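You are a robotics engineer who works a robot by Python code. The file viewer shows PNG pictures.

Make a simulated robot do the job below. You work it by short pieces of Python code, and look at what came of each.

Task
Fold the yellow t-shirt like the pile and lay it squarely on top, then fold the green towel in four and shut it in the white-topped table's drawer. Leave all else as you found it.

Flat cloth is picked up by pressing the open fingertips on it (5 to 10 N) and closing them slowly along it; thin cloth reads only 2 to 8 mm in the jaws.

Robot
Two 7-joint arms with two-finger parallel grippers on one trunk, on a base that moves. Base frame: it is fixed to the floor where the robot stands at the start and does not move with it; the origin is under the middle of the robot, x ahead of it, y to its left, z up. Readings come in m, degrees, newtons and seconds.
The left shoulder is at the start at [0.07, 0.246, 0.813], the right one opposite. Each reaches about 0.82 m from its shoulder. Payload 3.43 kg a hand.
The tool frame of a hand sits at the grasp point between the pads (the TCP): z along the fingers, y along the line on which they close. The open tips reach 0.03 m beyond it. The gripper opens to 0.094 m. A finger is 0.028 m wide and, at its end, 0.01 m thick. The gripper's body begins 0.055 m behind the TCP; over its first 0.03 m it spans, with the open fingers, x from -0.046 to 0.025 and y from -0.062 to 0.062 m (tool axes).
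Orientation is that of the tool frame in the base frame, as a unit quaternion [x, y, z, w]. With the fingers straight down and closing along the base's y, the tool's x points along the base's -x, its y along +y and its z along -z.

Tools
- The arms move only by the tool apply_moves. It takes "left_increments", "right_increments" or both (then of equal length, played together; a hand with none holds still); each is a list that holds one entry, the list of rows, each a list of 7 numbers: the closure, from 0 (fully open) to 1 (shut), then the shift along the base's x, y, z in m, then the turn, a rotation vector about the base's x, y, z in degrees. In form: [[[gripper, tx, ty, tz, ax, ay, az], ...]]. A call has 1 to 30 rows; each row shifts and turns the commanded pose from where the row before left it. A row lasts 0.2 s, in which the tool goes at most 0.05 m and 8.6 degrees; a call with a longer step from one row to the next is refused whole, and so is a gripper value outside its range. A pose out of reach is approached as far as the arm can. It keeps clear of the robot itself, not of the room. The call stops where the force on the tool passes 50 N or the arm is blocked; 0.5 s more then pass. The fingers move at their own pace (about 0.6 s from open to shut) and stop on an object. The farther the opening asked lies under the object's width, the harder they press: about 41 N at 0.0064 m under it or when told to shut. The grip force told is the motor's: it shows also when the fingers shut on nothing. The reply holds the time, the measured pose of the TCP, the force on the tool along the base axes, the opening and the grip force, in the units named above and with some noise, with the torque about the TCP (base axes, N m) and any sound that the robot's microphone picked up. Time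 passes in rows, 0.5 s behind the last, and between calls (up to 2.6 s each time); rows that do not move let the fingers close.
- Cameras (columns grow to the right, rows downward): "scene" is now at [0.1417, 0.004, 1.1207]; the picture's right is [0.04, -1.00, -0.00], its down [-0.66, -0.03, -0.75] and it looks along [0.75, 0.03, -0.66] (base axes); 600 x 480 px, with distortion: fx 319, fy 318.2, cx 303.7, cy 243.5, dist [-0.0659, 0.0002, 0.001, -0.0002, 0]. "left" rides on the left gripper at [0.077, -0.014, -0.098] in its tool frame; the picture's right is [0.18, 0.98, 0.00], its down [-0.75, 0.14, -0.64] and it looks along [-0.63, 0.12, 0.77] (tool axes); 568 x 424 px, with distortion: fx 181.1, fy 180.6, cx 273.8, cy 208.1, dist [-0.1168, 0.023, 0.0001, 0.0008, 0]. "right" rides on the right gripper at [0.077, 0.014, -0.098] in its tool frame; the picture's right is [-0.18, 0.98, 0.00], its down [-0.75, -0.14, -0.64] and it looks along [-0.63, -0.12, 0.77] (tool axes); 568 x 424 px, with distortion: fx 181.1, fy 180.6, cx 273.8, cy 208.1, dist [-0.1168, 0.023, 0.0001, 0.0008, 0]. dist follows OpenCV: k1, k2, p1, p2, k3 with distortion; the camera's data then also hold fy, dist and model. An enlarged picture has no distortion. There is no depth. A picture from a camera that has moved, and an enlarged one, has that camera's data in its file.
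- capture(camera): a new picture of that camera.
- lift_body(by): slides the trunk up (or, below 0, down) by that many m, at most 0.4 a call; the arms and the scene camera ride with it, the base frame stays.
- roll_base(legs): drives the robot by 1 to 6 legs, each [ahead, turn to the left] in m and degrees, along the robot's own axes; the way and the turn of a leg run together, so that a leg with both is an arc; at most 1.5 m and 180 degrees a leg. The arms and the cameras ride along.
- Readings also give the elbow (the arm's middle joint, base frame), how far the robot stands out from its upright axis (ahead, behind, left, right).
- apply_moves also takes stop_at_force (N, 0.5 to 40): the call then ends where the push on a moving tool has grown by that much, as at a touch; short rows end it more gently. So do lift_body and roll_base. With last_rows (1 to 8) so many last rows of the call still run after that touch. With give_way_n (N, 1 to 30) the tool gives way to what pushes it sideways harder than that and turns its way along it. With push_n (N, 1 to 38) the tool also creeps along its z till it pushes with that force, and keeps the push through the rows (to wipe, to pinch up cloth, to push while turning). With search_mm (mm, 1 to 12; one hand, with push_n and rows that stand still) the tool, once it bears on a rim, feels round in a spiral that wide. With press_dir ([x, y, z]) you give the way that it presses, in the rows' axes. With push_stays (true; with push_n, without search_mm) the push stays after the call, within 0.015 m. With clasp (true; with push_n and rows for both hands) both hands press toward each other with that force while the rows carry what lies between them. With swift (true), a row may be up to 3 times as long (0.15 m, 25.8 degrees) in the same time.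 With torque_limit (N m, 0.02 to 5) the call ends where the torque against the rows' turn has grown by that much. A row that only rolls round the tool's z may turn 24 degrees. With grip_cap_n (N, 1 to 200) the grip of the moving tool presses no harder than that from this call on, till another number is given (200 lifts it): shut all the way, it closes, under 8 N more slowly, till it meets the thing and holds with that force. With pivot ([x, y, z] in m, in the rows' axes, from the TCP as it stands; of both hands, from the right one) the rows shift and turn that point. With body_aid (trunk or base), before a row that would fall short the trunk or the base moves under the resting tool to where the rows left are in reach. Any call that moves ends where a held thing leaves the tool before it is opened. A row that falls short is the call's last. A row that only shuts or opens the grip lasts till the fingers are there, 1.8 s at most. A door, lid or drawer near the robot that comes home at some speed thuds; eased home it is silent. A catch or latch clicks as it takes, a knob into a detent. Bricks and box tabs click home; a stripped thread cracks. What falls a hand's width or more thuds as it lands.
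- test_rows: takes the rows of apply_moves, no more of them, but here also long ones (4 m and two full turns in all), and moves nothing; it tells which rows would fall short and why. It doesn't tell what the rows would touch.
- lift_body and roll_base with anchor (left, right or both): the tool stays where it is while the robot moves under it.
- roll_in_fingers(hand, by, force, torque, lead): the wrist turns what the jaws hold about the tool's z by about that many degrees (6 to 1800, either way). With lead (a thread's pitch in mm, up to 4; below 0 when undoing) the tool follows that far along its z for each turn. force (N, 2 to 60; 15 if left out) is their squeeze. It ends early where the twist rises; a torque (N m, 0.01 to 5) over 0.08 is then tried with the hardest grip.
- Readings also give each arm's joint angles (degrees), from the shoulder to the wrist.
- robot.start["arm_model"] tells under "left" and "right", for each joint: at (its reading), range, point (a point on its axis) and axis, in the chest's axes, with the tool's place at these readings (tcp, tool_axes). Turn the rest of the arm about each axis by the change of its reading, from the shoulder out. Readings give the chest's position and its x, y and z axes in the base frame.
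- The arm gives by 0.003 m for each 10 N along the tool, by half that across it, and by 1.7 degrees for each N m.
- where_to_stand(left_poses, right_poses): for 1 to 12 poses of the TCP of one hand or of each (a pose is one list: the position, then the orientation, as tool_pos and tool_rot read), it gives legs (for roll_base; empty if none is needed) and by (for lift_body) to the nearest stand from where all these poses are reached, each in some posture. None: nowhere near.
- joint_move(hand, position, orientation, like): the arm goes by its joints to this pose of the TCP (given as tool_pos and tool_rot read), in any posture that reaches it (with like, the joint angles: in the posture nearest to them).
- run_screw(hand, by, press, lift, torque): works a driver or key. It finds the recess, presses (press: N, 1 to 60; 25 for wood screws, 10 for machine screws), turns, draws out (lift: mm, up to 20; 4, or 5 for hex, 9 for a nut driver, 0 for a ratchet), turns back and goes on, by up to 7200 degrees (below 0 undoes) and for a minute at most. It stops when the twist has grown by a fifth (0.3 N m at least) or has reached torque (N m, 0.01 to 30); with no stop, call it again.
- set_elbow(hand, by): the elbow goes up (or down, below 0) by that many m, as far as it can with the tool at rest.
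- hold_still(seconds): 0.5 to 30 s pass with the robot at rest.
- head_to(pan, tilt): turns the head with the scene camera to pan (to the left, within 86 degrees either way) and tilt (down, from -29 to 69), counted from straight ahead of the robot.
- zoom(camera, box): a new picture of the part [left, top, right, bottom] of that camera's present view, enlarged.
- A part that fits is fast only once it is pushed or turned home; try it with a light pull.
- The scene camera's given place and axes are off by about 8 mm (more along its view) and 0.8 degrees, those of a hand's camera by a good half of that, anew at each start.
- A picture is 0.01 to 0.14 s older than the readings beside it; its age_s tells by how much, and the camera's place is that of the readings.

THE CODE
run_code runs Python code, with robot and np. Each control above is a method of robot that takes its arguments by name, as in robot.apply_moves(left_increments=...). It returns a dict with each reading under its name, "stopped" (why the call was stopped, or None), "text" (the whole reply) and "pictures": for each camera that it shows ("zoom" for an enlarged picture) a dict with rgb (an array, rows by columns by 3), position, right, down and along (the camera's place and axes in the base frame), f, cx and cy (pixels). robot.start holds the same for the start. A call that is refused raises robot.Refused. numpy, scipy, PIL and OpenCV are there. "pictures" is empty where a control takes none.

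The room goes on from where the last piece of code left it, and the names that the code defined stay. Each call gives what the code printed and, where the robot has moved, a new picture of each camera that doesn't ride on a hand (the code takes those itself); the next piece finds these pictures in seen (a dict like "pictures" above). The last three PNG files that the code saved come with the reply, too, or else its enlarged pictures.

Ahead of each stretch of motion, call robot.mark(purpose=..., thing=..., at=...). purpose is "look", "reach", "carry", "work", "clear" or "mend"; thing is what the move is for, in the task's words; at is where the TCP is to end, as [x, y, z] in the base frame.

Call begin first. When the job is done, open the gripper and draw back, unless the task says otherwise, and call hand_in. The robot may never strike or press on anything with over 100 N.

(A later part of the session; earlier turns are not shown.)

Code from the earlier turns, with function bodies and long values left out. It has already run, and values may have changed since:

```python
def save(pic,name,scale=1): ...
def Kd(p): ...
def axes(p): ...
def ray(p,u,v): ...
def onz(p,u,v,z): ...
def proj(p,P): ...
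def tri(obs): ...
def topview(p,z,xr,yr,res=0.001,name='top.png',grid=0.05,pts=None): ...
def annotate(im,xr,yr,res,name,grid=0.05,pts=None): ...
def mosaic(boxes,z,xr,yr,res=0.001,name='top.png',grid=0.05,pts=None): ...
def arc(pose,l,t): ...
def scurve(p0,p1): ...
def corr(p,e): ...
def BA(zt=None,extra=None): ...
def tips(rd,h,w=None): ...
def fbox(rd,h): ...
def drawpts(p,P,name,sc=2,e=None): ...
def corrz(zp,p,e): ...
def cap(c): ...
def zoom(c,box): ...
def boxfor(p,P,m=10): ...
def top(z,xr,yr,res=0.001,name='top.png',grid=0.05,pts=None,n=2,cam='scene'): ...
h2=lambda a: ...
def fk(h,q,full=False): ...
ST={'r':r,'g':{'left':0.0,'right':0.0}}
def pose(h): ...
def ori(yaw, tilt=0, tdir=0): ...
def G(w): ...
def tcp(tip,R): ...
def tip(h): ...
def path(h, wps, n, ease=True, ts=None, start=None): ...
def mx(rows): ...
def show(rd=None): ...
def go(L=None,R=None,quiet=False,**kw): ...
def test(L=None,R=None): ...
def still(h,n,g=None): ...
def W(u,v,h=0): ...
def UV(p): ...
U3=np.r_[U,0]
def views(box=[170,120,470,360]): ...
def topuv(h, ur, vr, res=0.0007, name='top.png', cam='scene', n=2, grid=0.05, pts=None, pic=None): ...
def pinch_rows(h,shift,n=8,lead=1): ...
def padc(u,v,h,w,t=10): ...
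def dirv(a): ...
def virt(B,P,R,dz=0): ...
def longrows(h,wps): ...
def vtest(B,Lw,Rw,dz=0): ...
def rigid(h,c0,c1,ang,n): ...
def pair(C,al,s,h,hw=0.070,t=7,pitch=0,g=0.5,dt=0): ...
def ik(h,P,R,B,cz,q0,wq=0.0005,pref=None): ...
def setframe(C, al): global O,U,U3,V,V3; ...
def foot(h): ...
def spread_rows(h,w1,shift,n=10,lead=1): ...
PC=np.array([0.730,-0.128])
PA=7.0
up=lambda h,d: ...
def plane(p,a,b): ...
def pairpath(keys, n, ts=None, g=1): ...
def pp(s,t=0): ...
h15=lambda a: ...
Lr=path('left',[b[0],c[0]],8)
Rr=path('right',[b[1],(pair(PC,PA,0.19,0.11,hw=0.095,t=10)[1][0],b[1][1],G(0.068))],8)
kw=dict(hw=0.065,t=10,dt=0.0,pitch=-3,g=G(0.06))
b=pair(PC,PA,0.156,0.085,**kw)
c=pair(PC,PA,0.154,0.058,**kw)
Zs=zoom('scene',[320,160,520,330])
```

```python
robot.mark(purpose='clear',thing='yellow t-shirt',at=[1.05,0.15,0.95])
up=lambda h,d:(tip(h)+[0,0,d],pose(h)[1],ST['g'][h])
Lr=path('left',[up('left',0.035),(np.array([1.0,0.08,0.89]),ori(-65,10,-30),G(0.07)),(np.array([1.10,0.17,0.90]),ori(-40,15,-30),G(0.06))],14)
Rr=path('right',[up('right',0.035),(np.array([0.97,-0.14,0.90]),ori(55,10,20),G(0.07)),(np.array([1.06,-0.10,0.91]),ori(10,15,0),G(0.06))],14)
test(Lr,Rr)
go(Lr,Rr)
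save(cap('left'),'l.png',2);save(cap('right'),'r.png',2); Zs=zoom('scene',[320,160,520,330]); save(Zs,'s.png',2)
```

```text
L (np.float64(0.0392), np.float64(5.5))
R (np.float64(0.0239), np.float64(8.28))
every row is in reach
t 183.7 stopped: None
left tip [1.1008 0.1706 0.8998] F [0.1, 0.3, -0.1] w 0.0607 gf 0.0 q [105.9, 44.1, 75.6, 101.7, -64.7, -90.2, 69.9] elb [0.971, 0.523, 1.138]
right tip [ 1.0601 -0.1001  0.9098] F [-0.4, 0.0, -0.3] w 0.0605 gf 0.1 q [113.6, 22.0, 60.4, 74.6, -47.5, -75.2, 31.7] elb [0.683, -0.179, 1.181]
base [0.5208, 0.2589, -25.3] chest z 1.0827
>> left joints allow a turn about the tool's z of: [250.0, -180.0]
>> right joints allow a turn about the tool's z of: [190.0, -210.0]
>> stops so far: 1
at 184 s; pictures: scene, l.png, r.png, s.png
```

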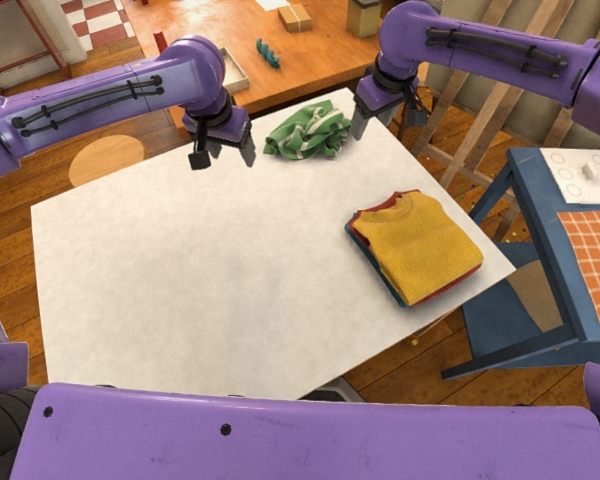

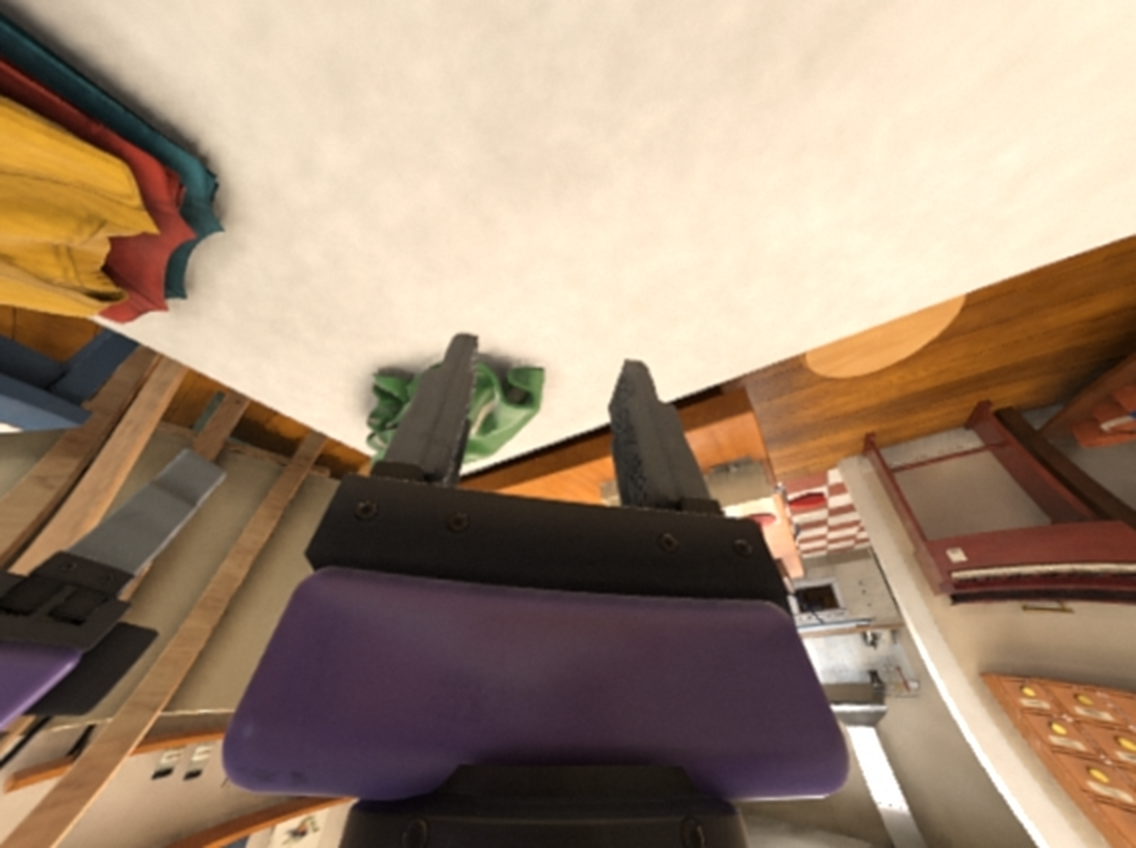

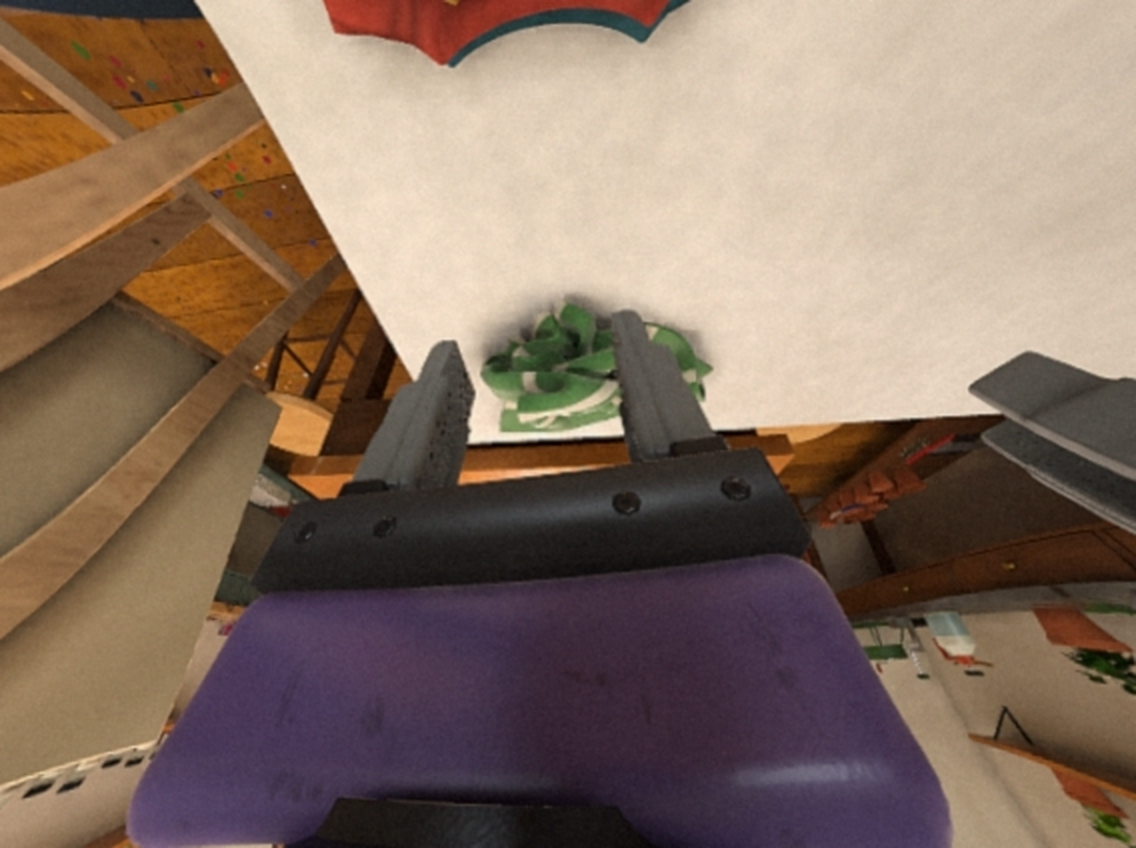

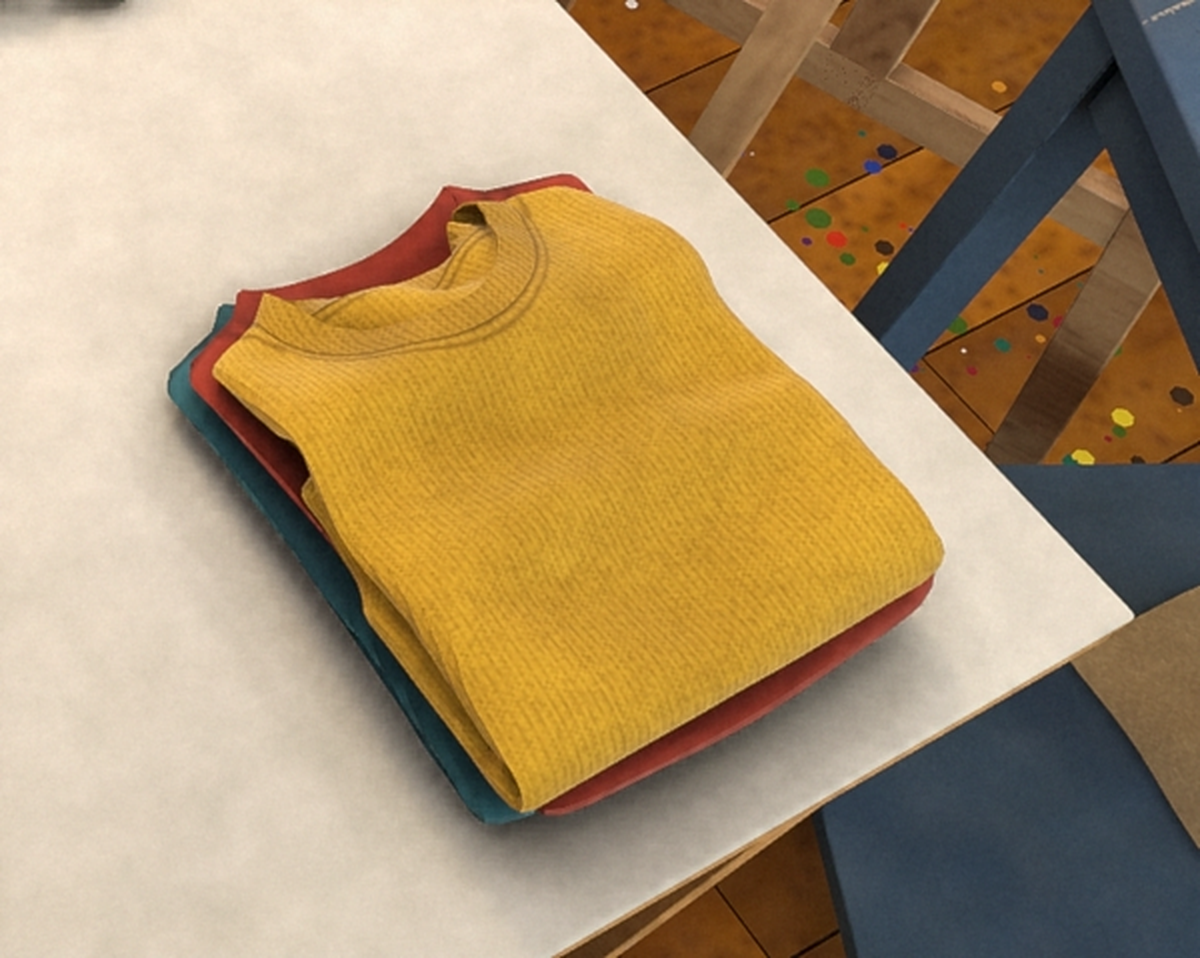

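```python
TS=zoom('scene',[255,90,360,170]); save(TS,'s.png',2)
TL=zoom('left',[175,160,290,245]); save(TL,'l.png',2)
TR=zoom('right',[232,135,368,230]); save(TR,'r.png',2)
```

```text
at 184 s; pictures: s.png, l.png, r.png
```

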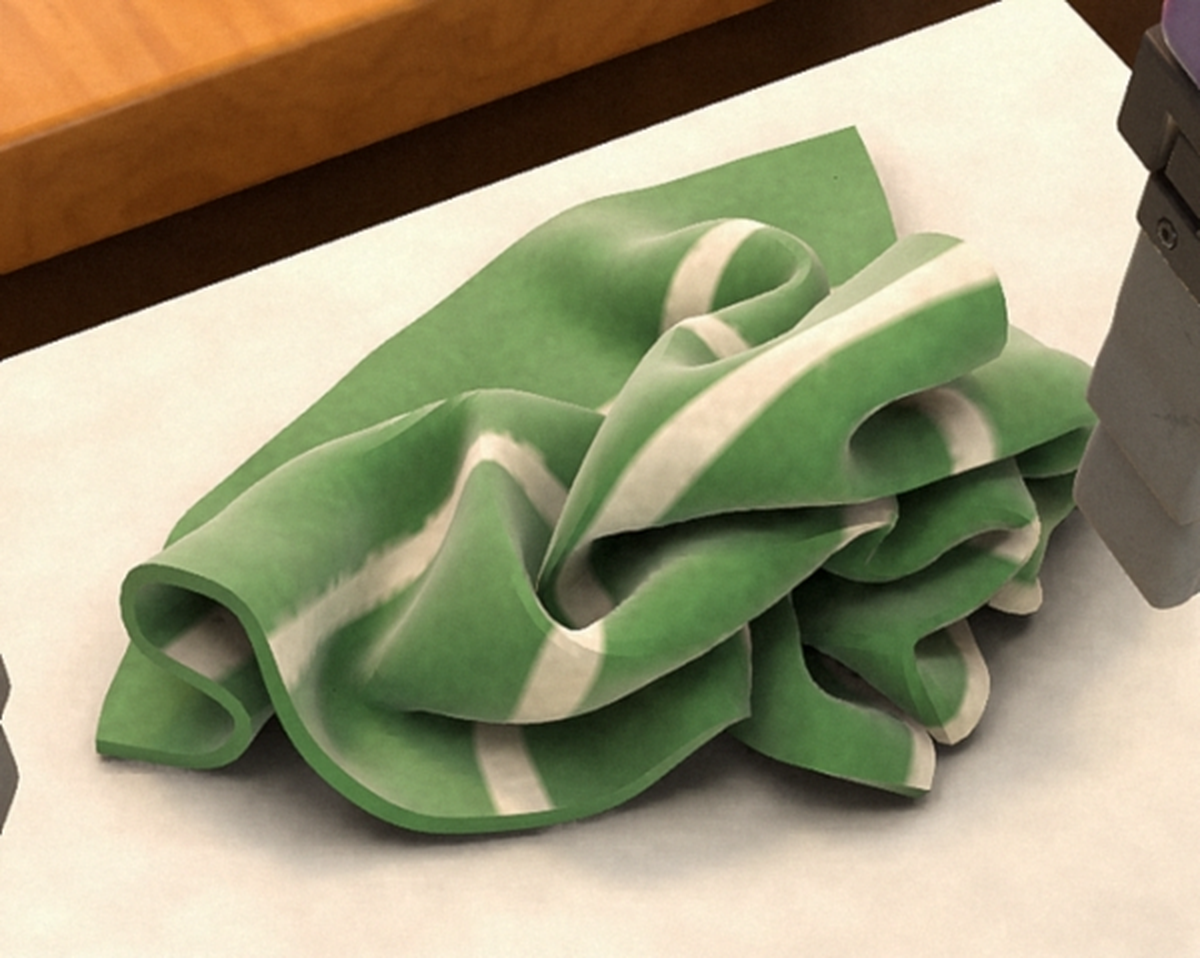

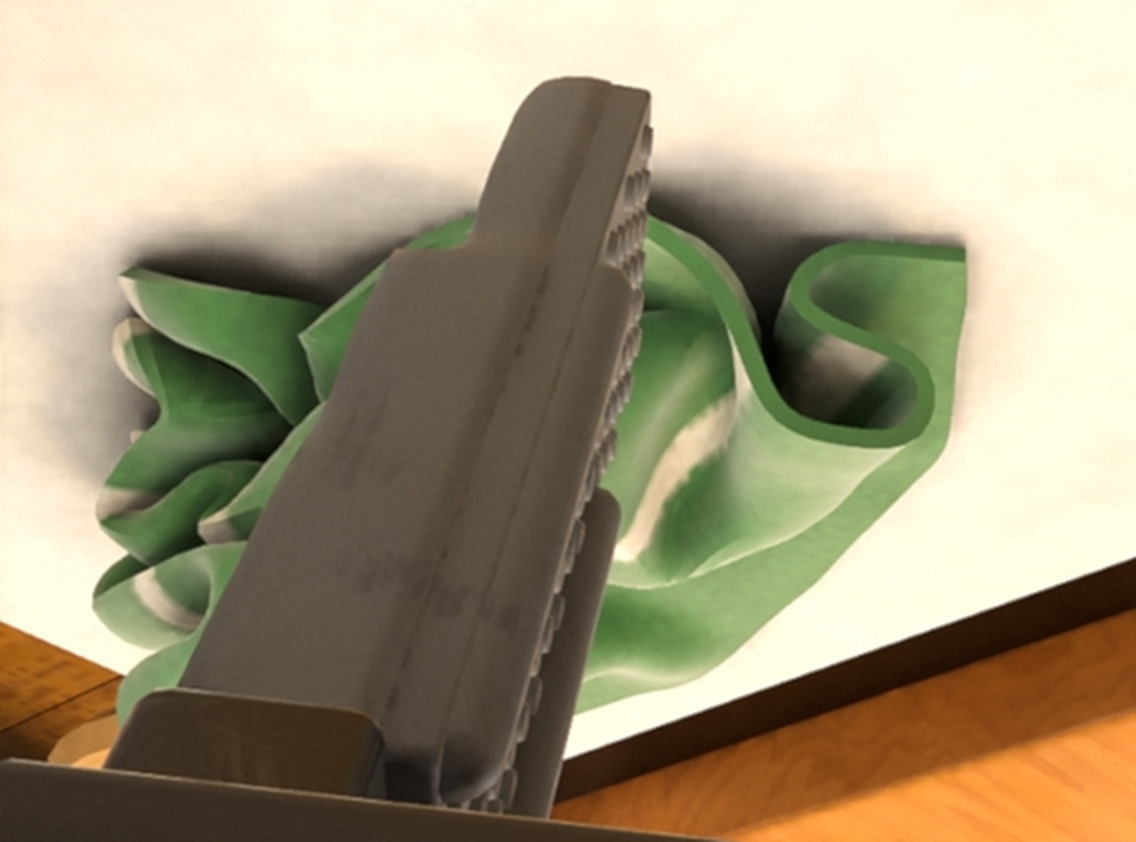

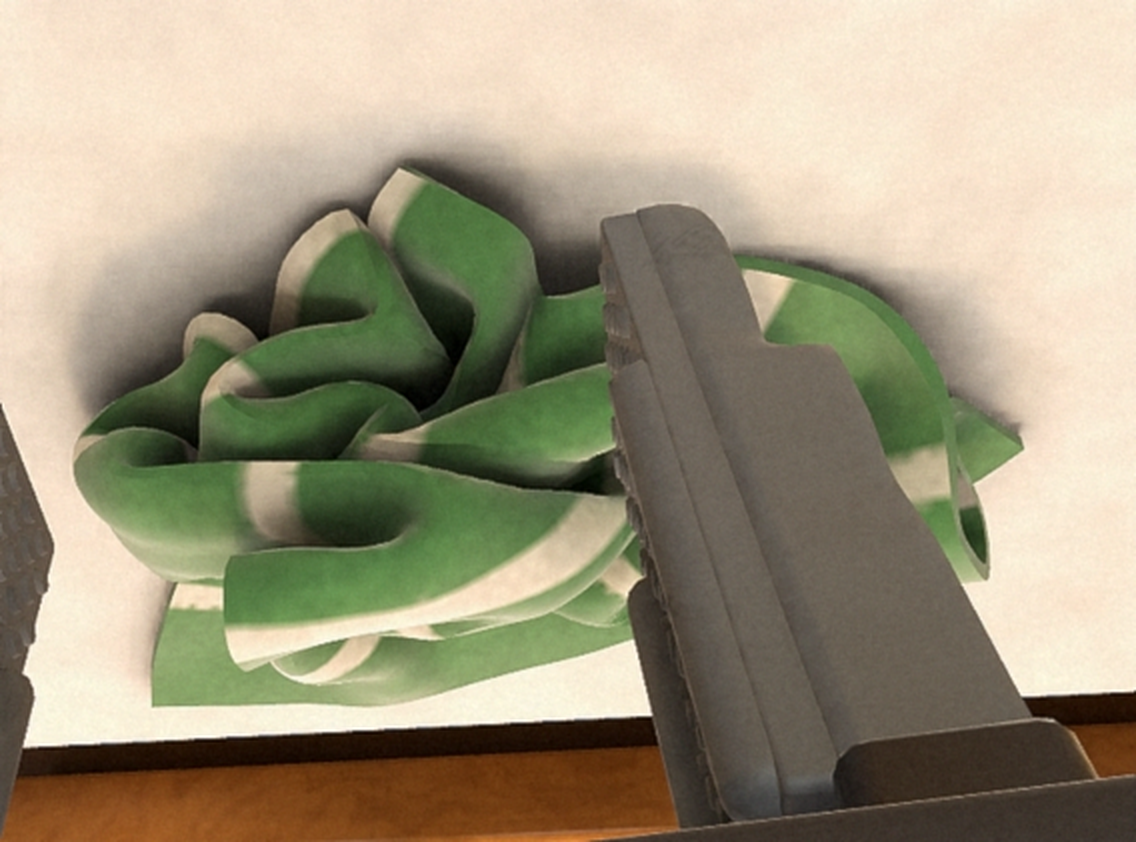

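```python
A_=tri([(TS,*h2((97,742))),(TL,*h2((965,262))),(TR,*h2((1023,450)))]); print('a',A_)
C_=tri([(TS,*h2((856,126))),(TR,*h2((152,706)))]); print('c',C_, np.linalg.norm(A_[0]-C_[0]))
print('low turn',tri([(TS,*h2((250,725))),(TL,*h2((790,295)))]))
print('loop left',tri([(TS,*h2((121,600))),(TL,*h2((934,398)))]))
print('loop top',tri([(TS,*h2((165,565))),(TL,*h2((880,445))),(TR,*h2((985,578)))]))
print('edge',onz(TS,*h2((175,525)),0.746),onz(TL,*h2((948,445)),0.746),onz(TS,*h2((370,355)),0.746),onz(TS,*h2((575,205)),0.748))
print('b',tri([(TS,*h2((925,795))),(TL,*h2((130,270))),(TR,*h2((405,167)))]))
_=topview(TS,0.746,(1.12,1.45),(-0.22,0.14),0.0004,'s.png',0.02)
_=topview(TL,0.746,(1.12,1.45),(-0.22,0.14),0.0004,'l.png',0.02)
```

```text
a (array([1.2437, 0.0824, 0.7479]), [0.002083181512831317, 0.0005211471493128057, 0.0016774864630668574])
c (array([ 1.3621, -0.1658,  0.7537]), [0.0015409032733710128, 0.0015409032733711145]) 0.2751083986149263
low turn (array([1.219 , 0.0526, 0.7624]), [0.001161346773036753, 0.0011613467730364696])
loop left (array([1.2505, 0.0703, 0.7775]), [0.00010391836143521179, 0.00010391836143503306])
loop top (array([1.2434, 0.0611, 0.7917]), [0.0013004752272256879, 0.0002542363138581038, 0.0013276208392066636])
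edge [1.3025 0.0424 0.746 ] [1.3036 0.0421 0.746 ] [ 1.3393 -0.0222  0.746 ] [ 1.368  -0.0896  0.748 ]
b (array([ 1.1547, -0.0859,  0.7442]), [0.0015647329683217547, 0.00023958034006703574, 0.0013447963049735777])
at 184 s; pictures: s.png, l.png
```

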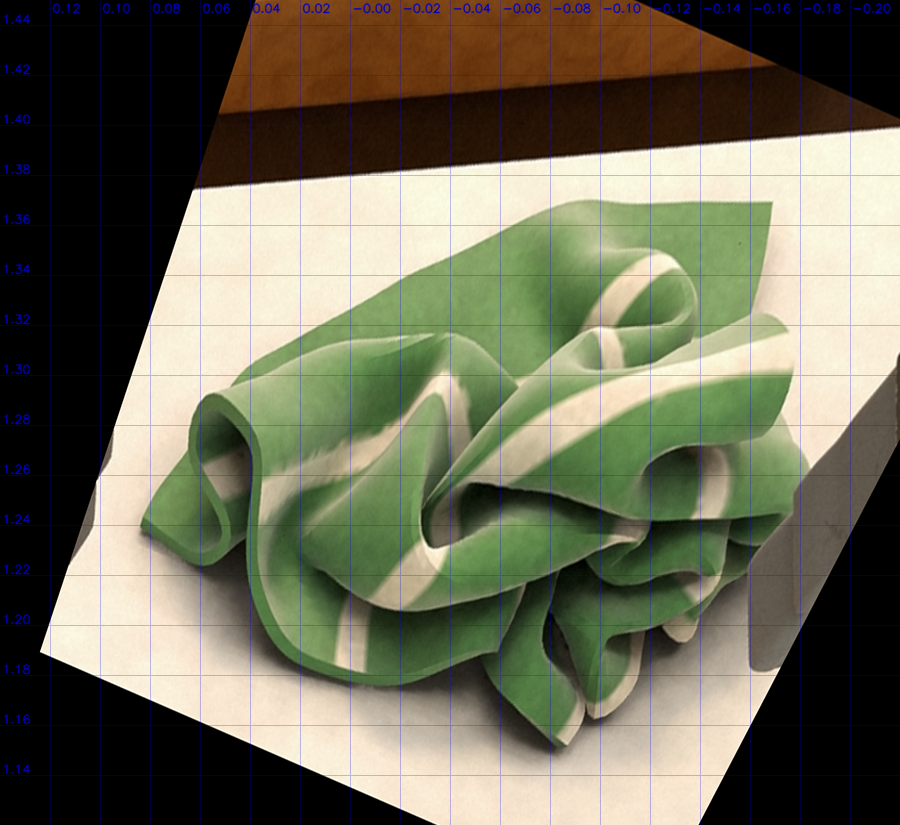

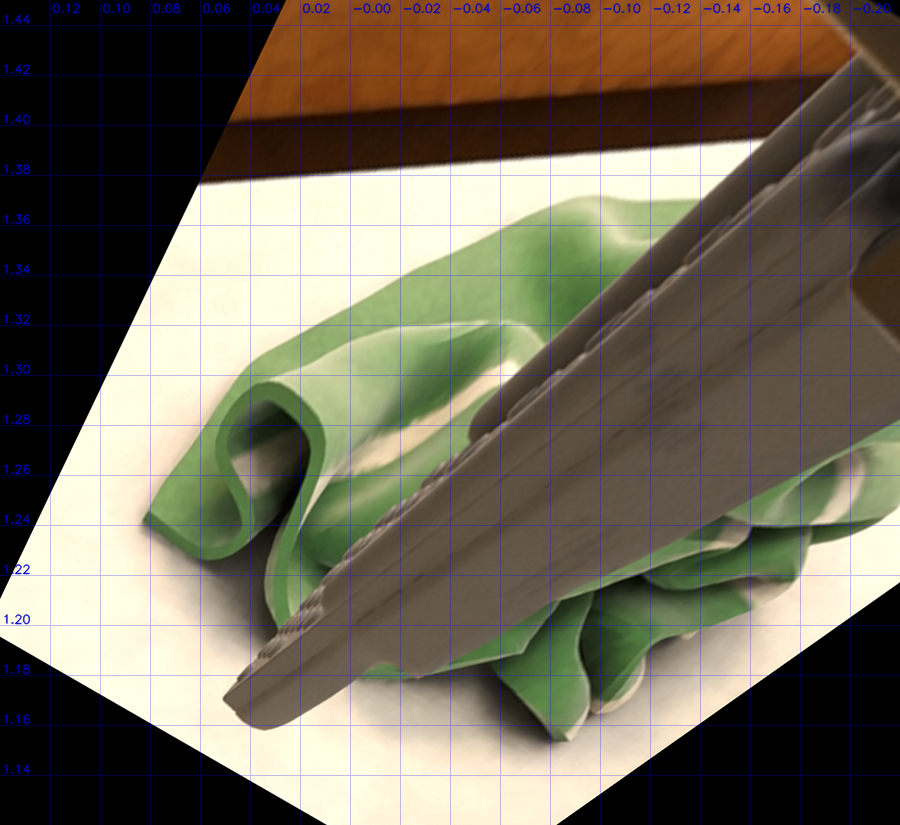

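```python
CA=np.array([1.242,0.083,0]); e_=dirv(-34); m_=dirv(-124)
RA=ori(-34,30,-34)
P=CA+0.02*e_+0.011*m_+[0,0,0.7535]; ax=RA.apply([0,0,1])
robot.mark(purpose='reach',thing='green towel',at=list(map(float,tcp(P,RA))))
Lr=path('left',[(P-0.06*ax-0.012*e_,RA,1),(P-0.006*ax,RA,1)],12,ts=np.array([8,12]))
test(Lr,None); go(Lr,None)
save(zoom('left',[200,100,380,230]),'l.png',1.8); save(zoom('right',[280,135,420,230]),'r.png',1.8); save(zoom('scene',[225,100,330,180]),'s.png',1.8)
```

```text
L (np.float64(0.0286), np.float64(2.62))
every row is in reach
t 186.6 stopped: None
left tip [1.2501 0.0639 0.7579] F [0.3, 0.2, 0.5] w 0.0 gf 31.4 q [82.9, 17.9, 76.7, 52.9, -89.1, -55.8, 50.2] elb [0.974, 0.39, 1.041]
right tip [ 1.0604 -0.0998  0.9096] F [-0.2, 0.4, -0.2] w 0.0605 gf 0.0 q [112.5, 22.5, 62.1, 74.6, -48.7, -76.2, 32.4] elb [0.683, -0.181, 1.176]
base [0.5208, 0.2589, -25.3] chest z 1.0831
>> left joints allow a turn about the tool's z of: [220.0, -120.0]
>> stops so far: 1
at 187 s; pictures: scene, l.png, r.png, s.png
```

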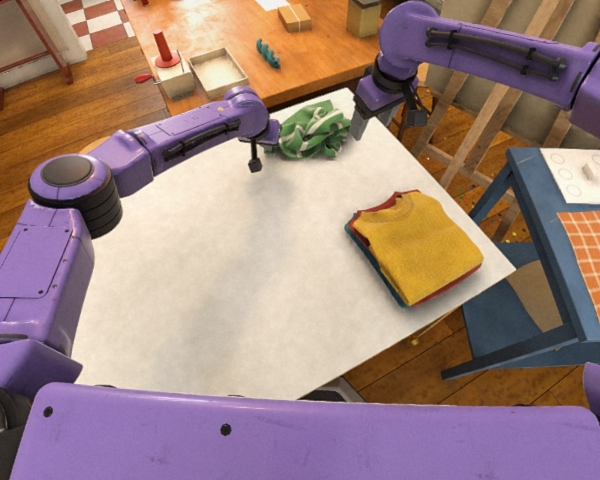

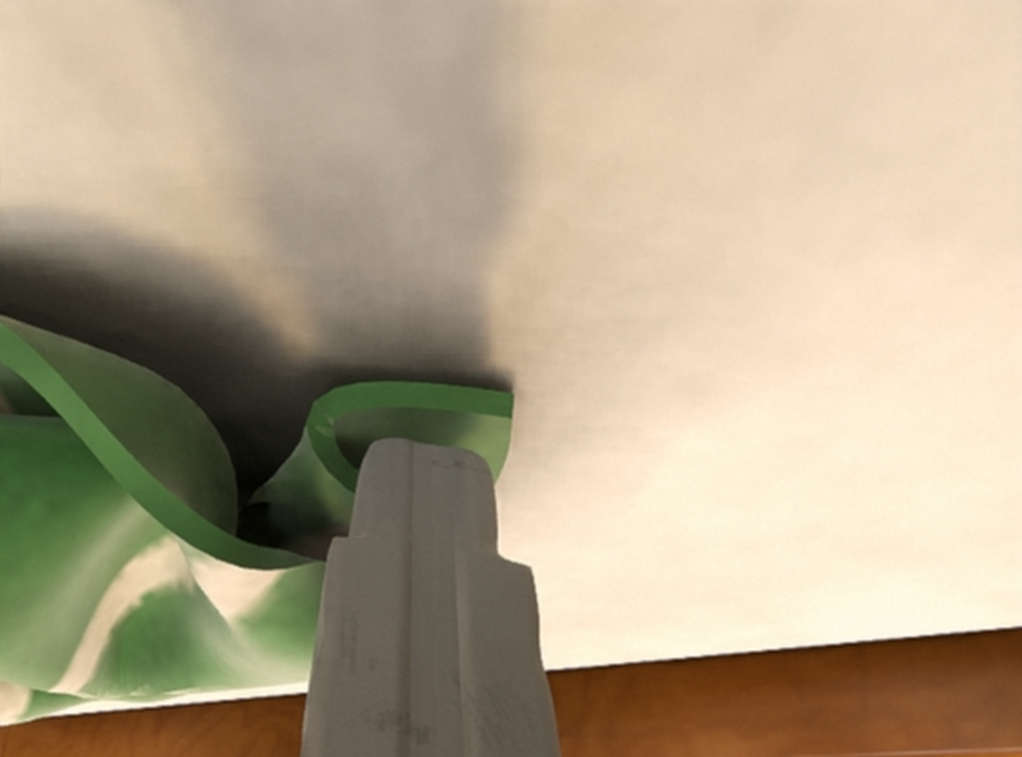

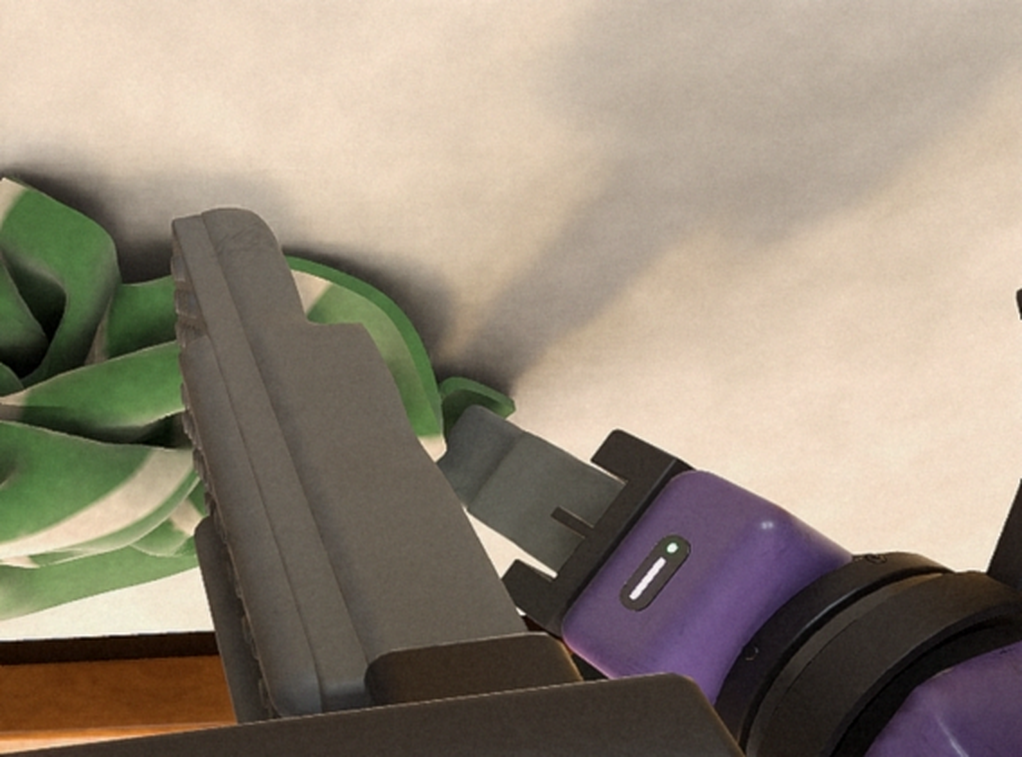

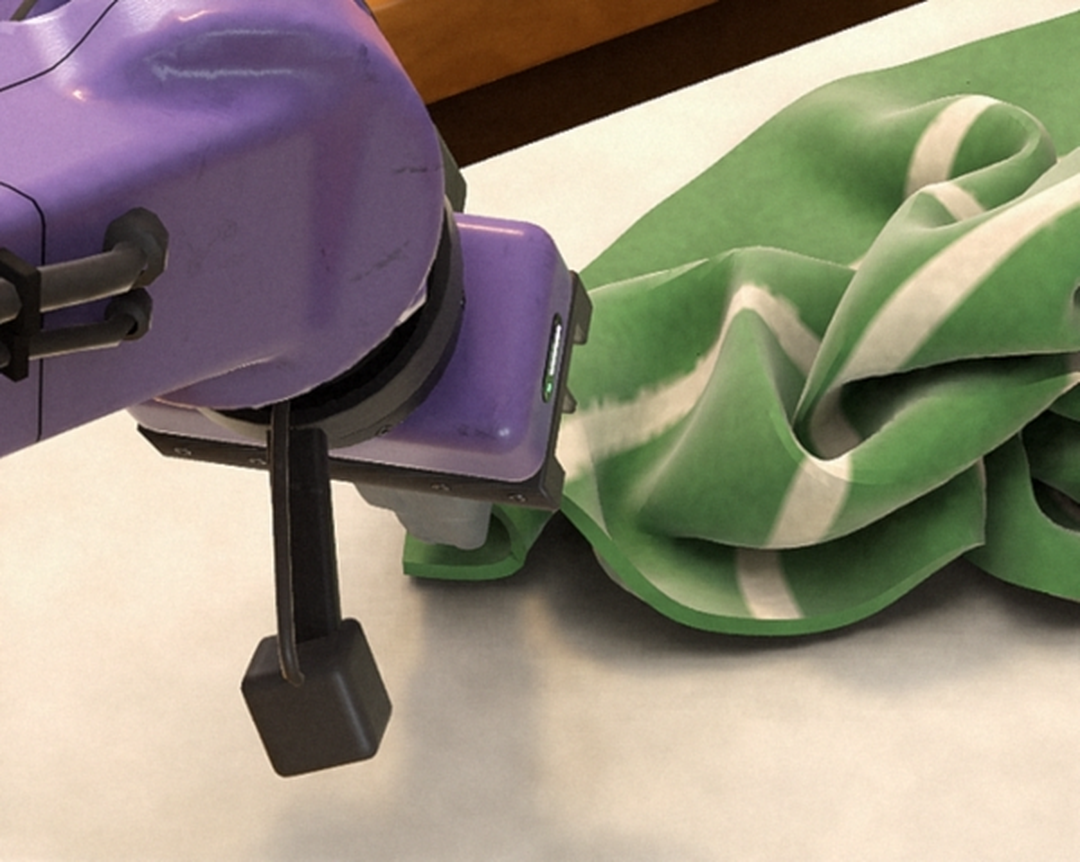

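```python
robot.mark(purpose='work',thing='green towel',at=list(map(float,tcp(P+dirv(70)*0.12,RA))))
go(still('left',5),None,push_n=5,press_dir=[0,0,-1])
Lr=path('left',[(tip('left')+dirv(70)*0.12,pose('left')[1],1)],12); test(Lr,None)
go(Lr,None,push_n=5,press_dir=[0,0,-1])
save(zoom('left',[130,80,390,260]),'l.png',1.8); save(zoom('scene',[190,90,370,190]),'s.png',2)
```

```text
t 187.9 stopped: None
left tip [1.2499 0.0635 0.7502] F [0.7, 0.6, 3.4] w 0.0 gf 31.6 q [82.2, 17.4, 76.2, 52.0, -89.5, -54.6, 49.9] elb [0.973, 0.387, 1.038]
right tip [ 1.0601 -0.0998  0.9099] F [0.1, 0.0, -0.5] w 0.0605 gf 0.0 q [112.5, 22.5, 62.1, 74.6, -48.7, -76.2, 32.3] elb [0.683, -0.181, 1.176]
base [0.5208, 0.2589, -25.3] chest z 1.0831
>> left joints allow a turn about the tool's z of: [220.0, -120.0]
>> stops so far: 1
L (np.float64(0.0128), np.float64(0.0))
every row is in reach
t 190.7 stopped: None
left tip [1.2902 0.1746 0.7498] F [-0.1, -1.1, 5.4] w 0.0 gf 31.9 q [84.2, 33.6, 73.5, 60.9, -85.3, -49.2, 39.0] elb [0.982, 0.469, 1.049]
right tip [ 1.0596 -0.0999  0.91  ] F [0.2, 0.0, -0.3] w 0.0605 gf 0.1 q [112.5, 22.5, 62.1, 74.6, -48.7, -76.2, 32.3] elb [0.683, -0.181, 1.176]
base [0.5208, 0.2589, -25.3] chest z 1.0831
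>> left joints allow a turn about the tool's z of: [210.0, -130.0]
>> stops so far: 1
at 191 s; pictures: scene, l.png, s.png
```

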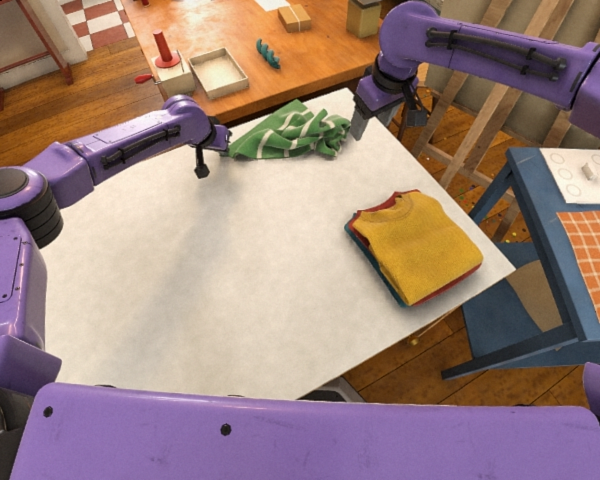

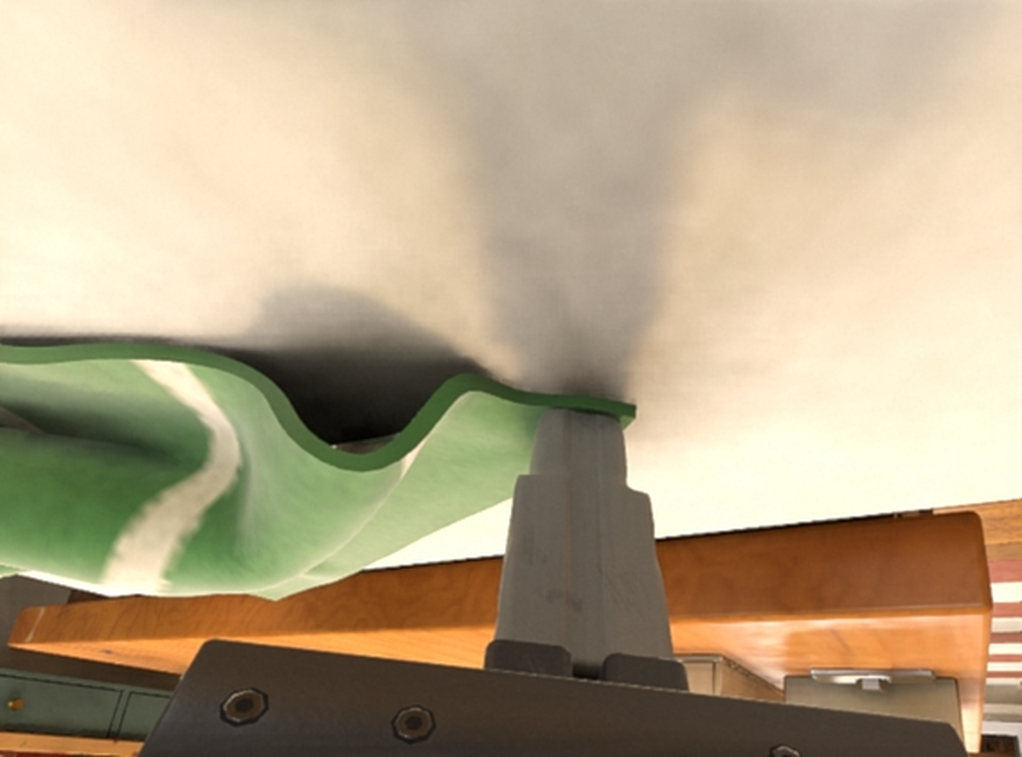

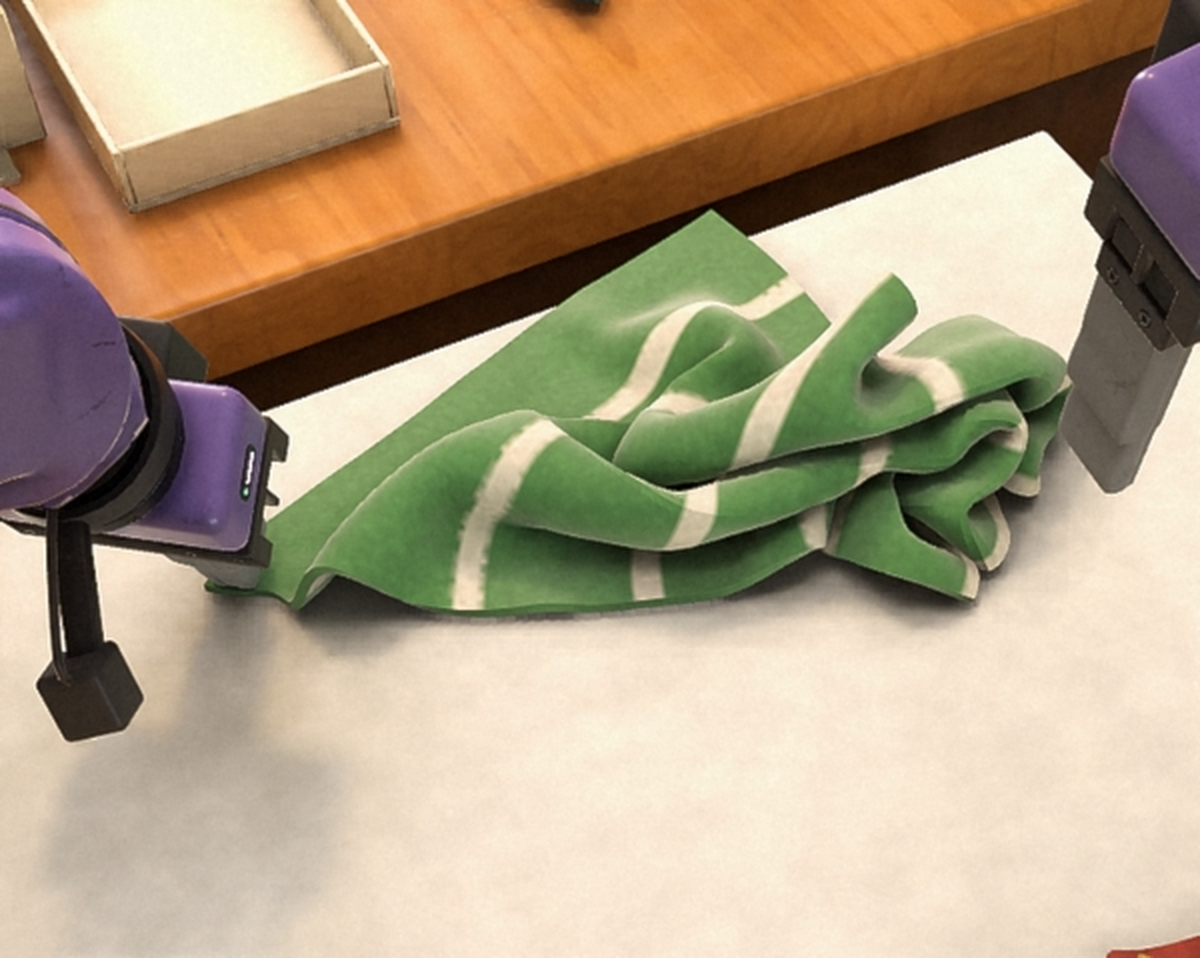

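```python
z_=tip('left')[2]
wps=[(np.array([1.20,0.20,z_]),ori(-34,28,-34),1),(np.array([1.07,0.30,z_-0.0008]),ori(-45,22,-45),1),(np.array([0.98,0.52,z_-0.0016]),ori(-58,15,-58),1)]
robot.mark(purpose='work',thing='green towel',at=list(map(float,tcp(*wps[-1][:2]))))
Lr=path('left',wps,26); test(Lr,None)
q=np.array(ST['r']['left_joint angles']); B=ST['r']['robot x, y, heading']
for w in wps:
    q,e,el=ik('left',w[0],w[1],B,1.083,q); print(q,e,el)
```

```text
L (np.float64(0.0225), np.float64(1.62))
every row is in reach
[110.  35.  36.  89. -87. -34.  61.] 0.0 [0.971 0.484 1.141]
[ 136.   36.    6.  121. -107.  -17.   69.] 0.0 [0.928 0.522 1.228]
[169.  43. -46. 132. -28. -10. -58.] 0.0 [0.833 0.621 1.265]
at 191 s; pictures: scene
```

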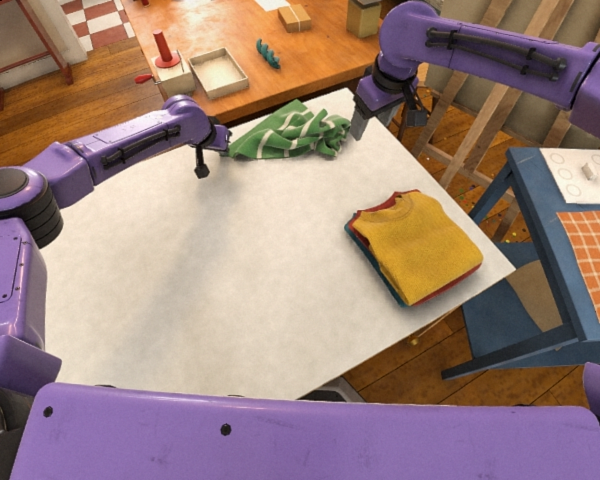

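```python
wps=[(np.array([1.20,0.20,z_]),ori(-34,30,-34),1),(np.array([1.07,0.30,z_-0.0003]),ori(-45,27,-45),1),(np.array([0.98,0.52,z_-0.0008]),ori(-58,24,-58),1)]
Lr=path('left',wps,26)
go(Lr,None)
_=top(0.747,(0.7,1.42),(-0.2,0.68),0.0008); save(cap('left'),'l.png',1.5)
```

```text
t 196.3 stopped: None
left tip [0.981  0.5208 0.7485] F [1.0, -2.0, 7.0] w 0.0 gf 31.8 q [87.4, 127.0, 64.7, 132.0, -79.9, -55.7, -16.9] elb [0.661, 0.743, 1.078]
right tip [ 1.0597 -0.1004  0.9097] F [-0.1, -0.1, -0.1] w 0.0605 gf 0.0 q [112.4, 22.5, 62.1, 74.6, -48.7, -76.2, 32.3] elb [0.683, -0.181, 1.177]
base [0.5208, 0.2589, -25.3] chest z 1.0836
>> left joints allow a turn about the tool's z of: [150.0, -190.0]
>> stops so far: 1
at 196 s; pictures: scene, top.png, l.png
```

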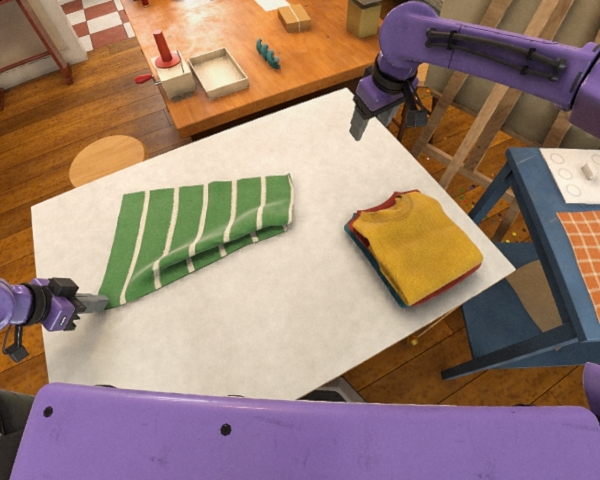

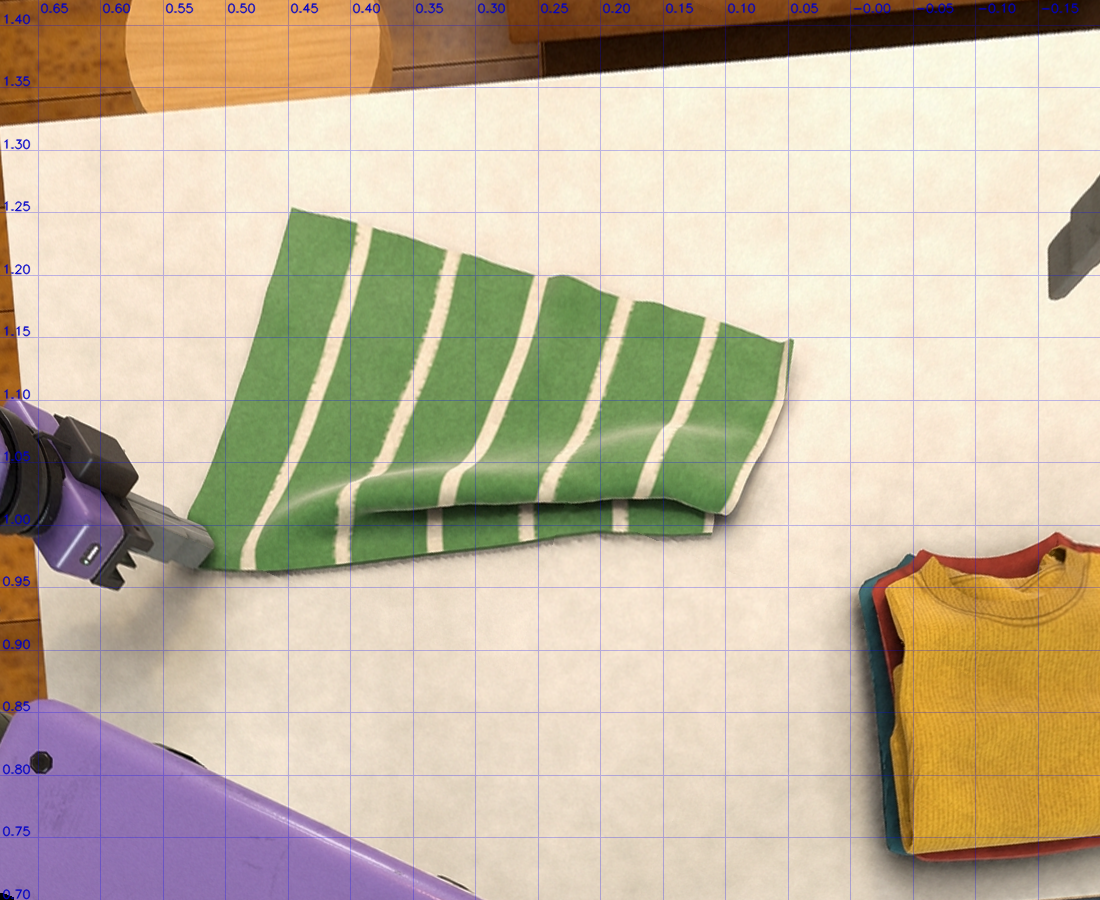

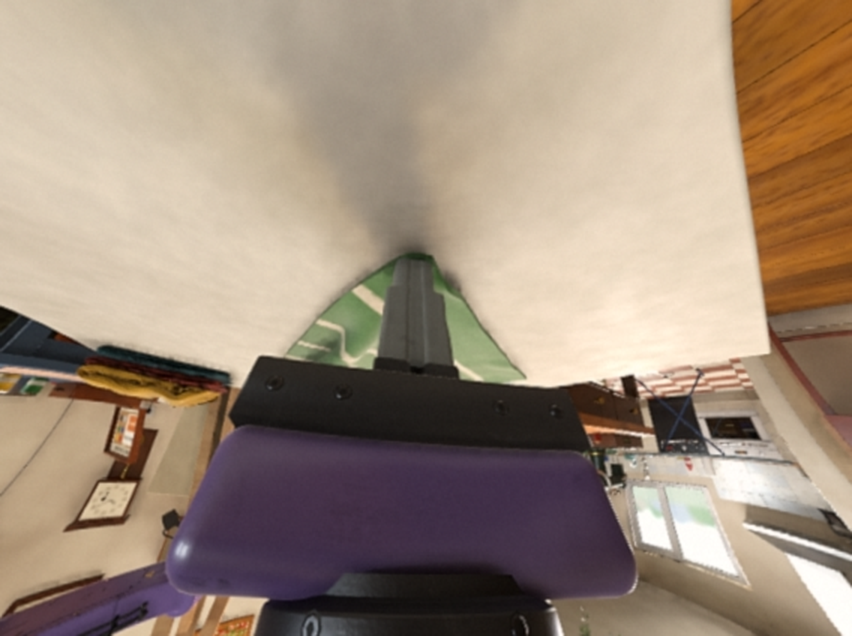

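```python
TS=zoom('scene',[215,165,310,265]); save(TS,'s.png',1.8)
Rc=cap('right'); save(Rc,'r0.png',1.5)
b=boxfor(Rc,[[0.95,0.2,0.745],[1.17,0.2,0.745],[0.95,0.03,0.745],[1.17,0.03,0.745]],15); TR=zoom('right',b); save(TR,'r.png',1.8)
```

```text
at 196 s; pictures: s.png, r0.png, r.png
```

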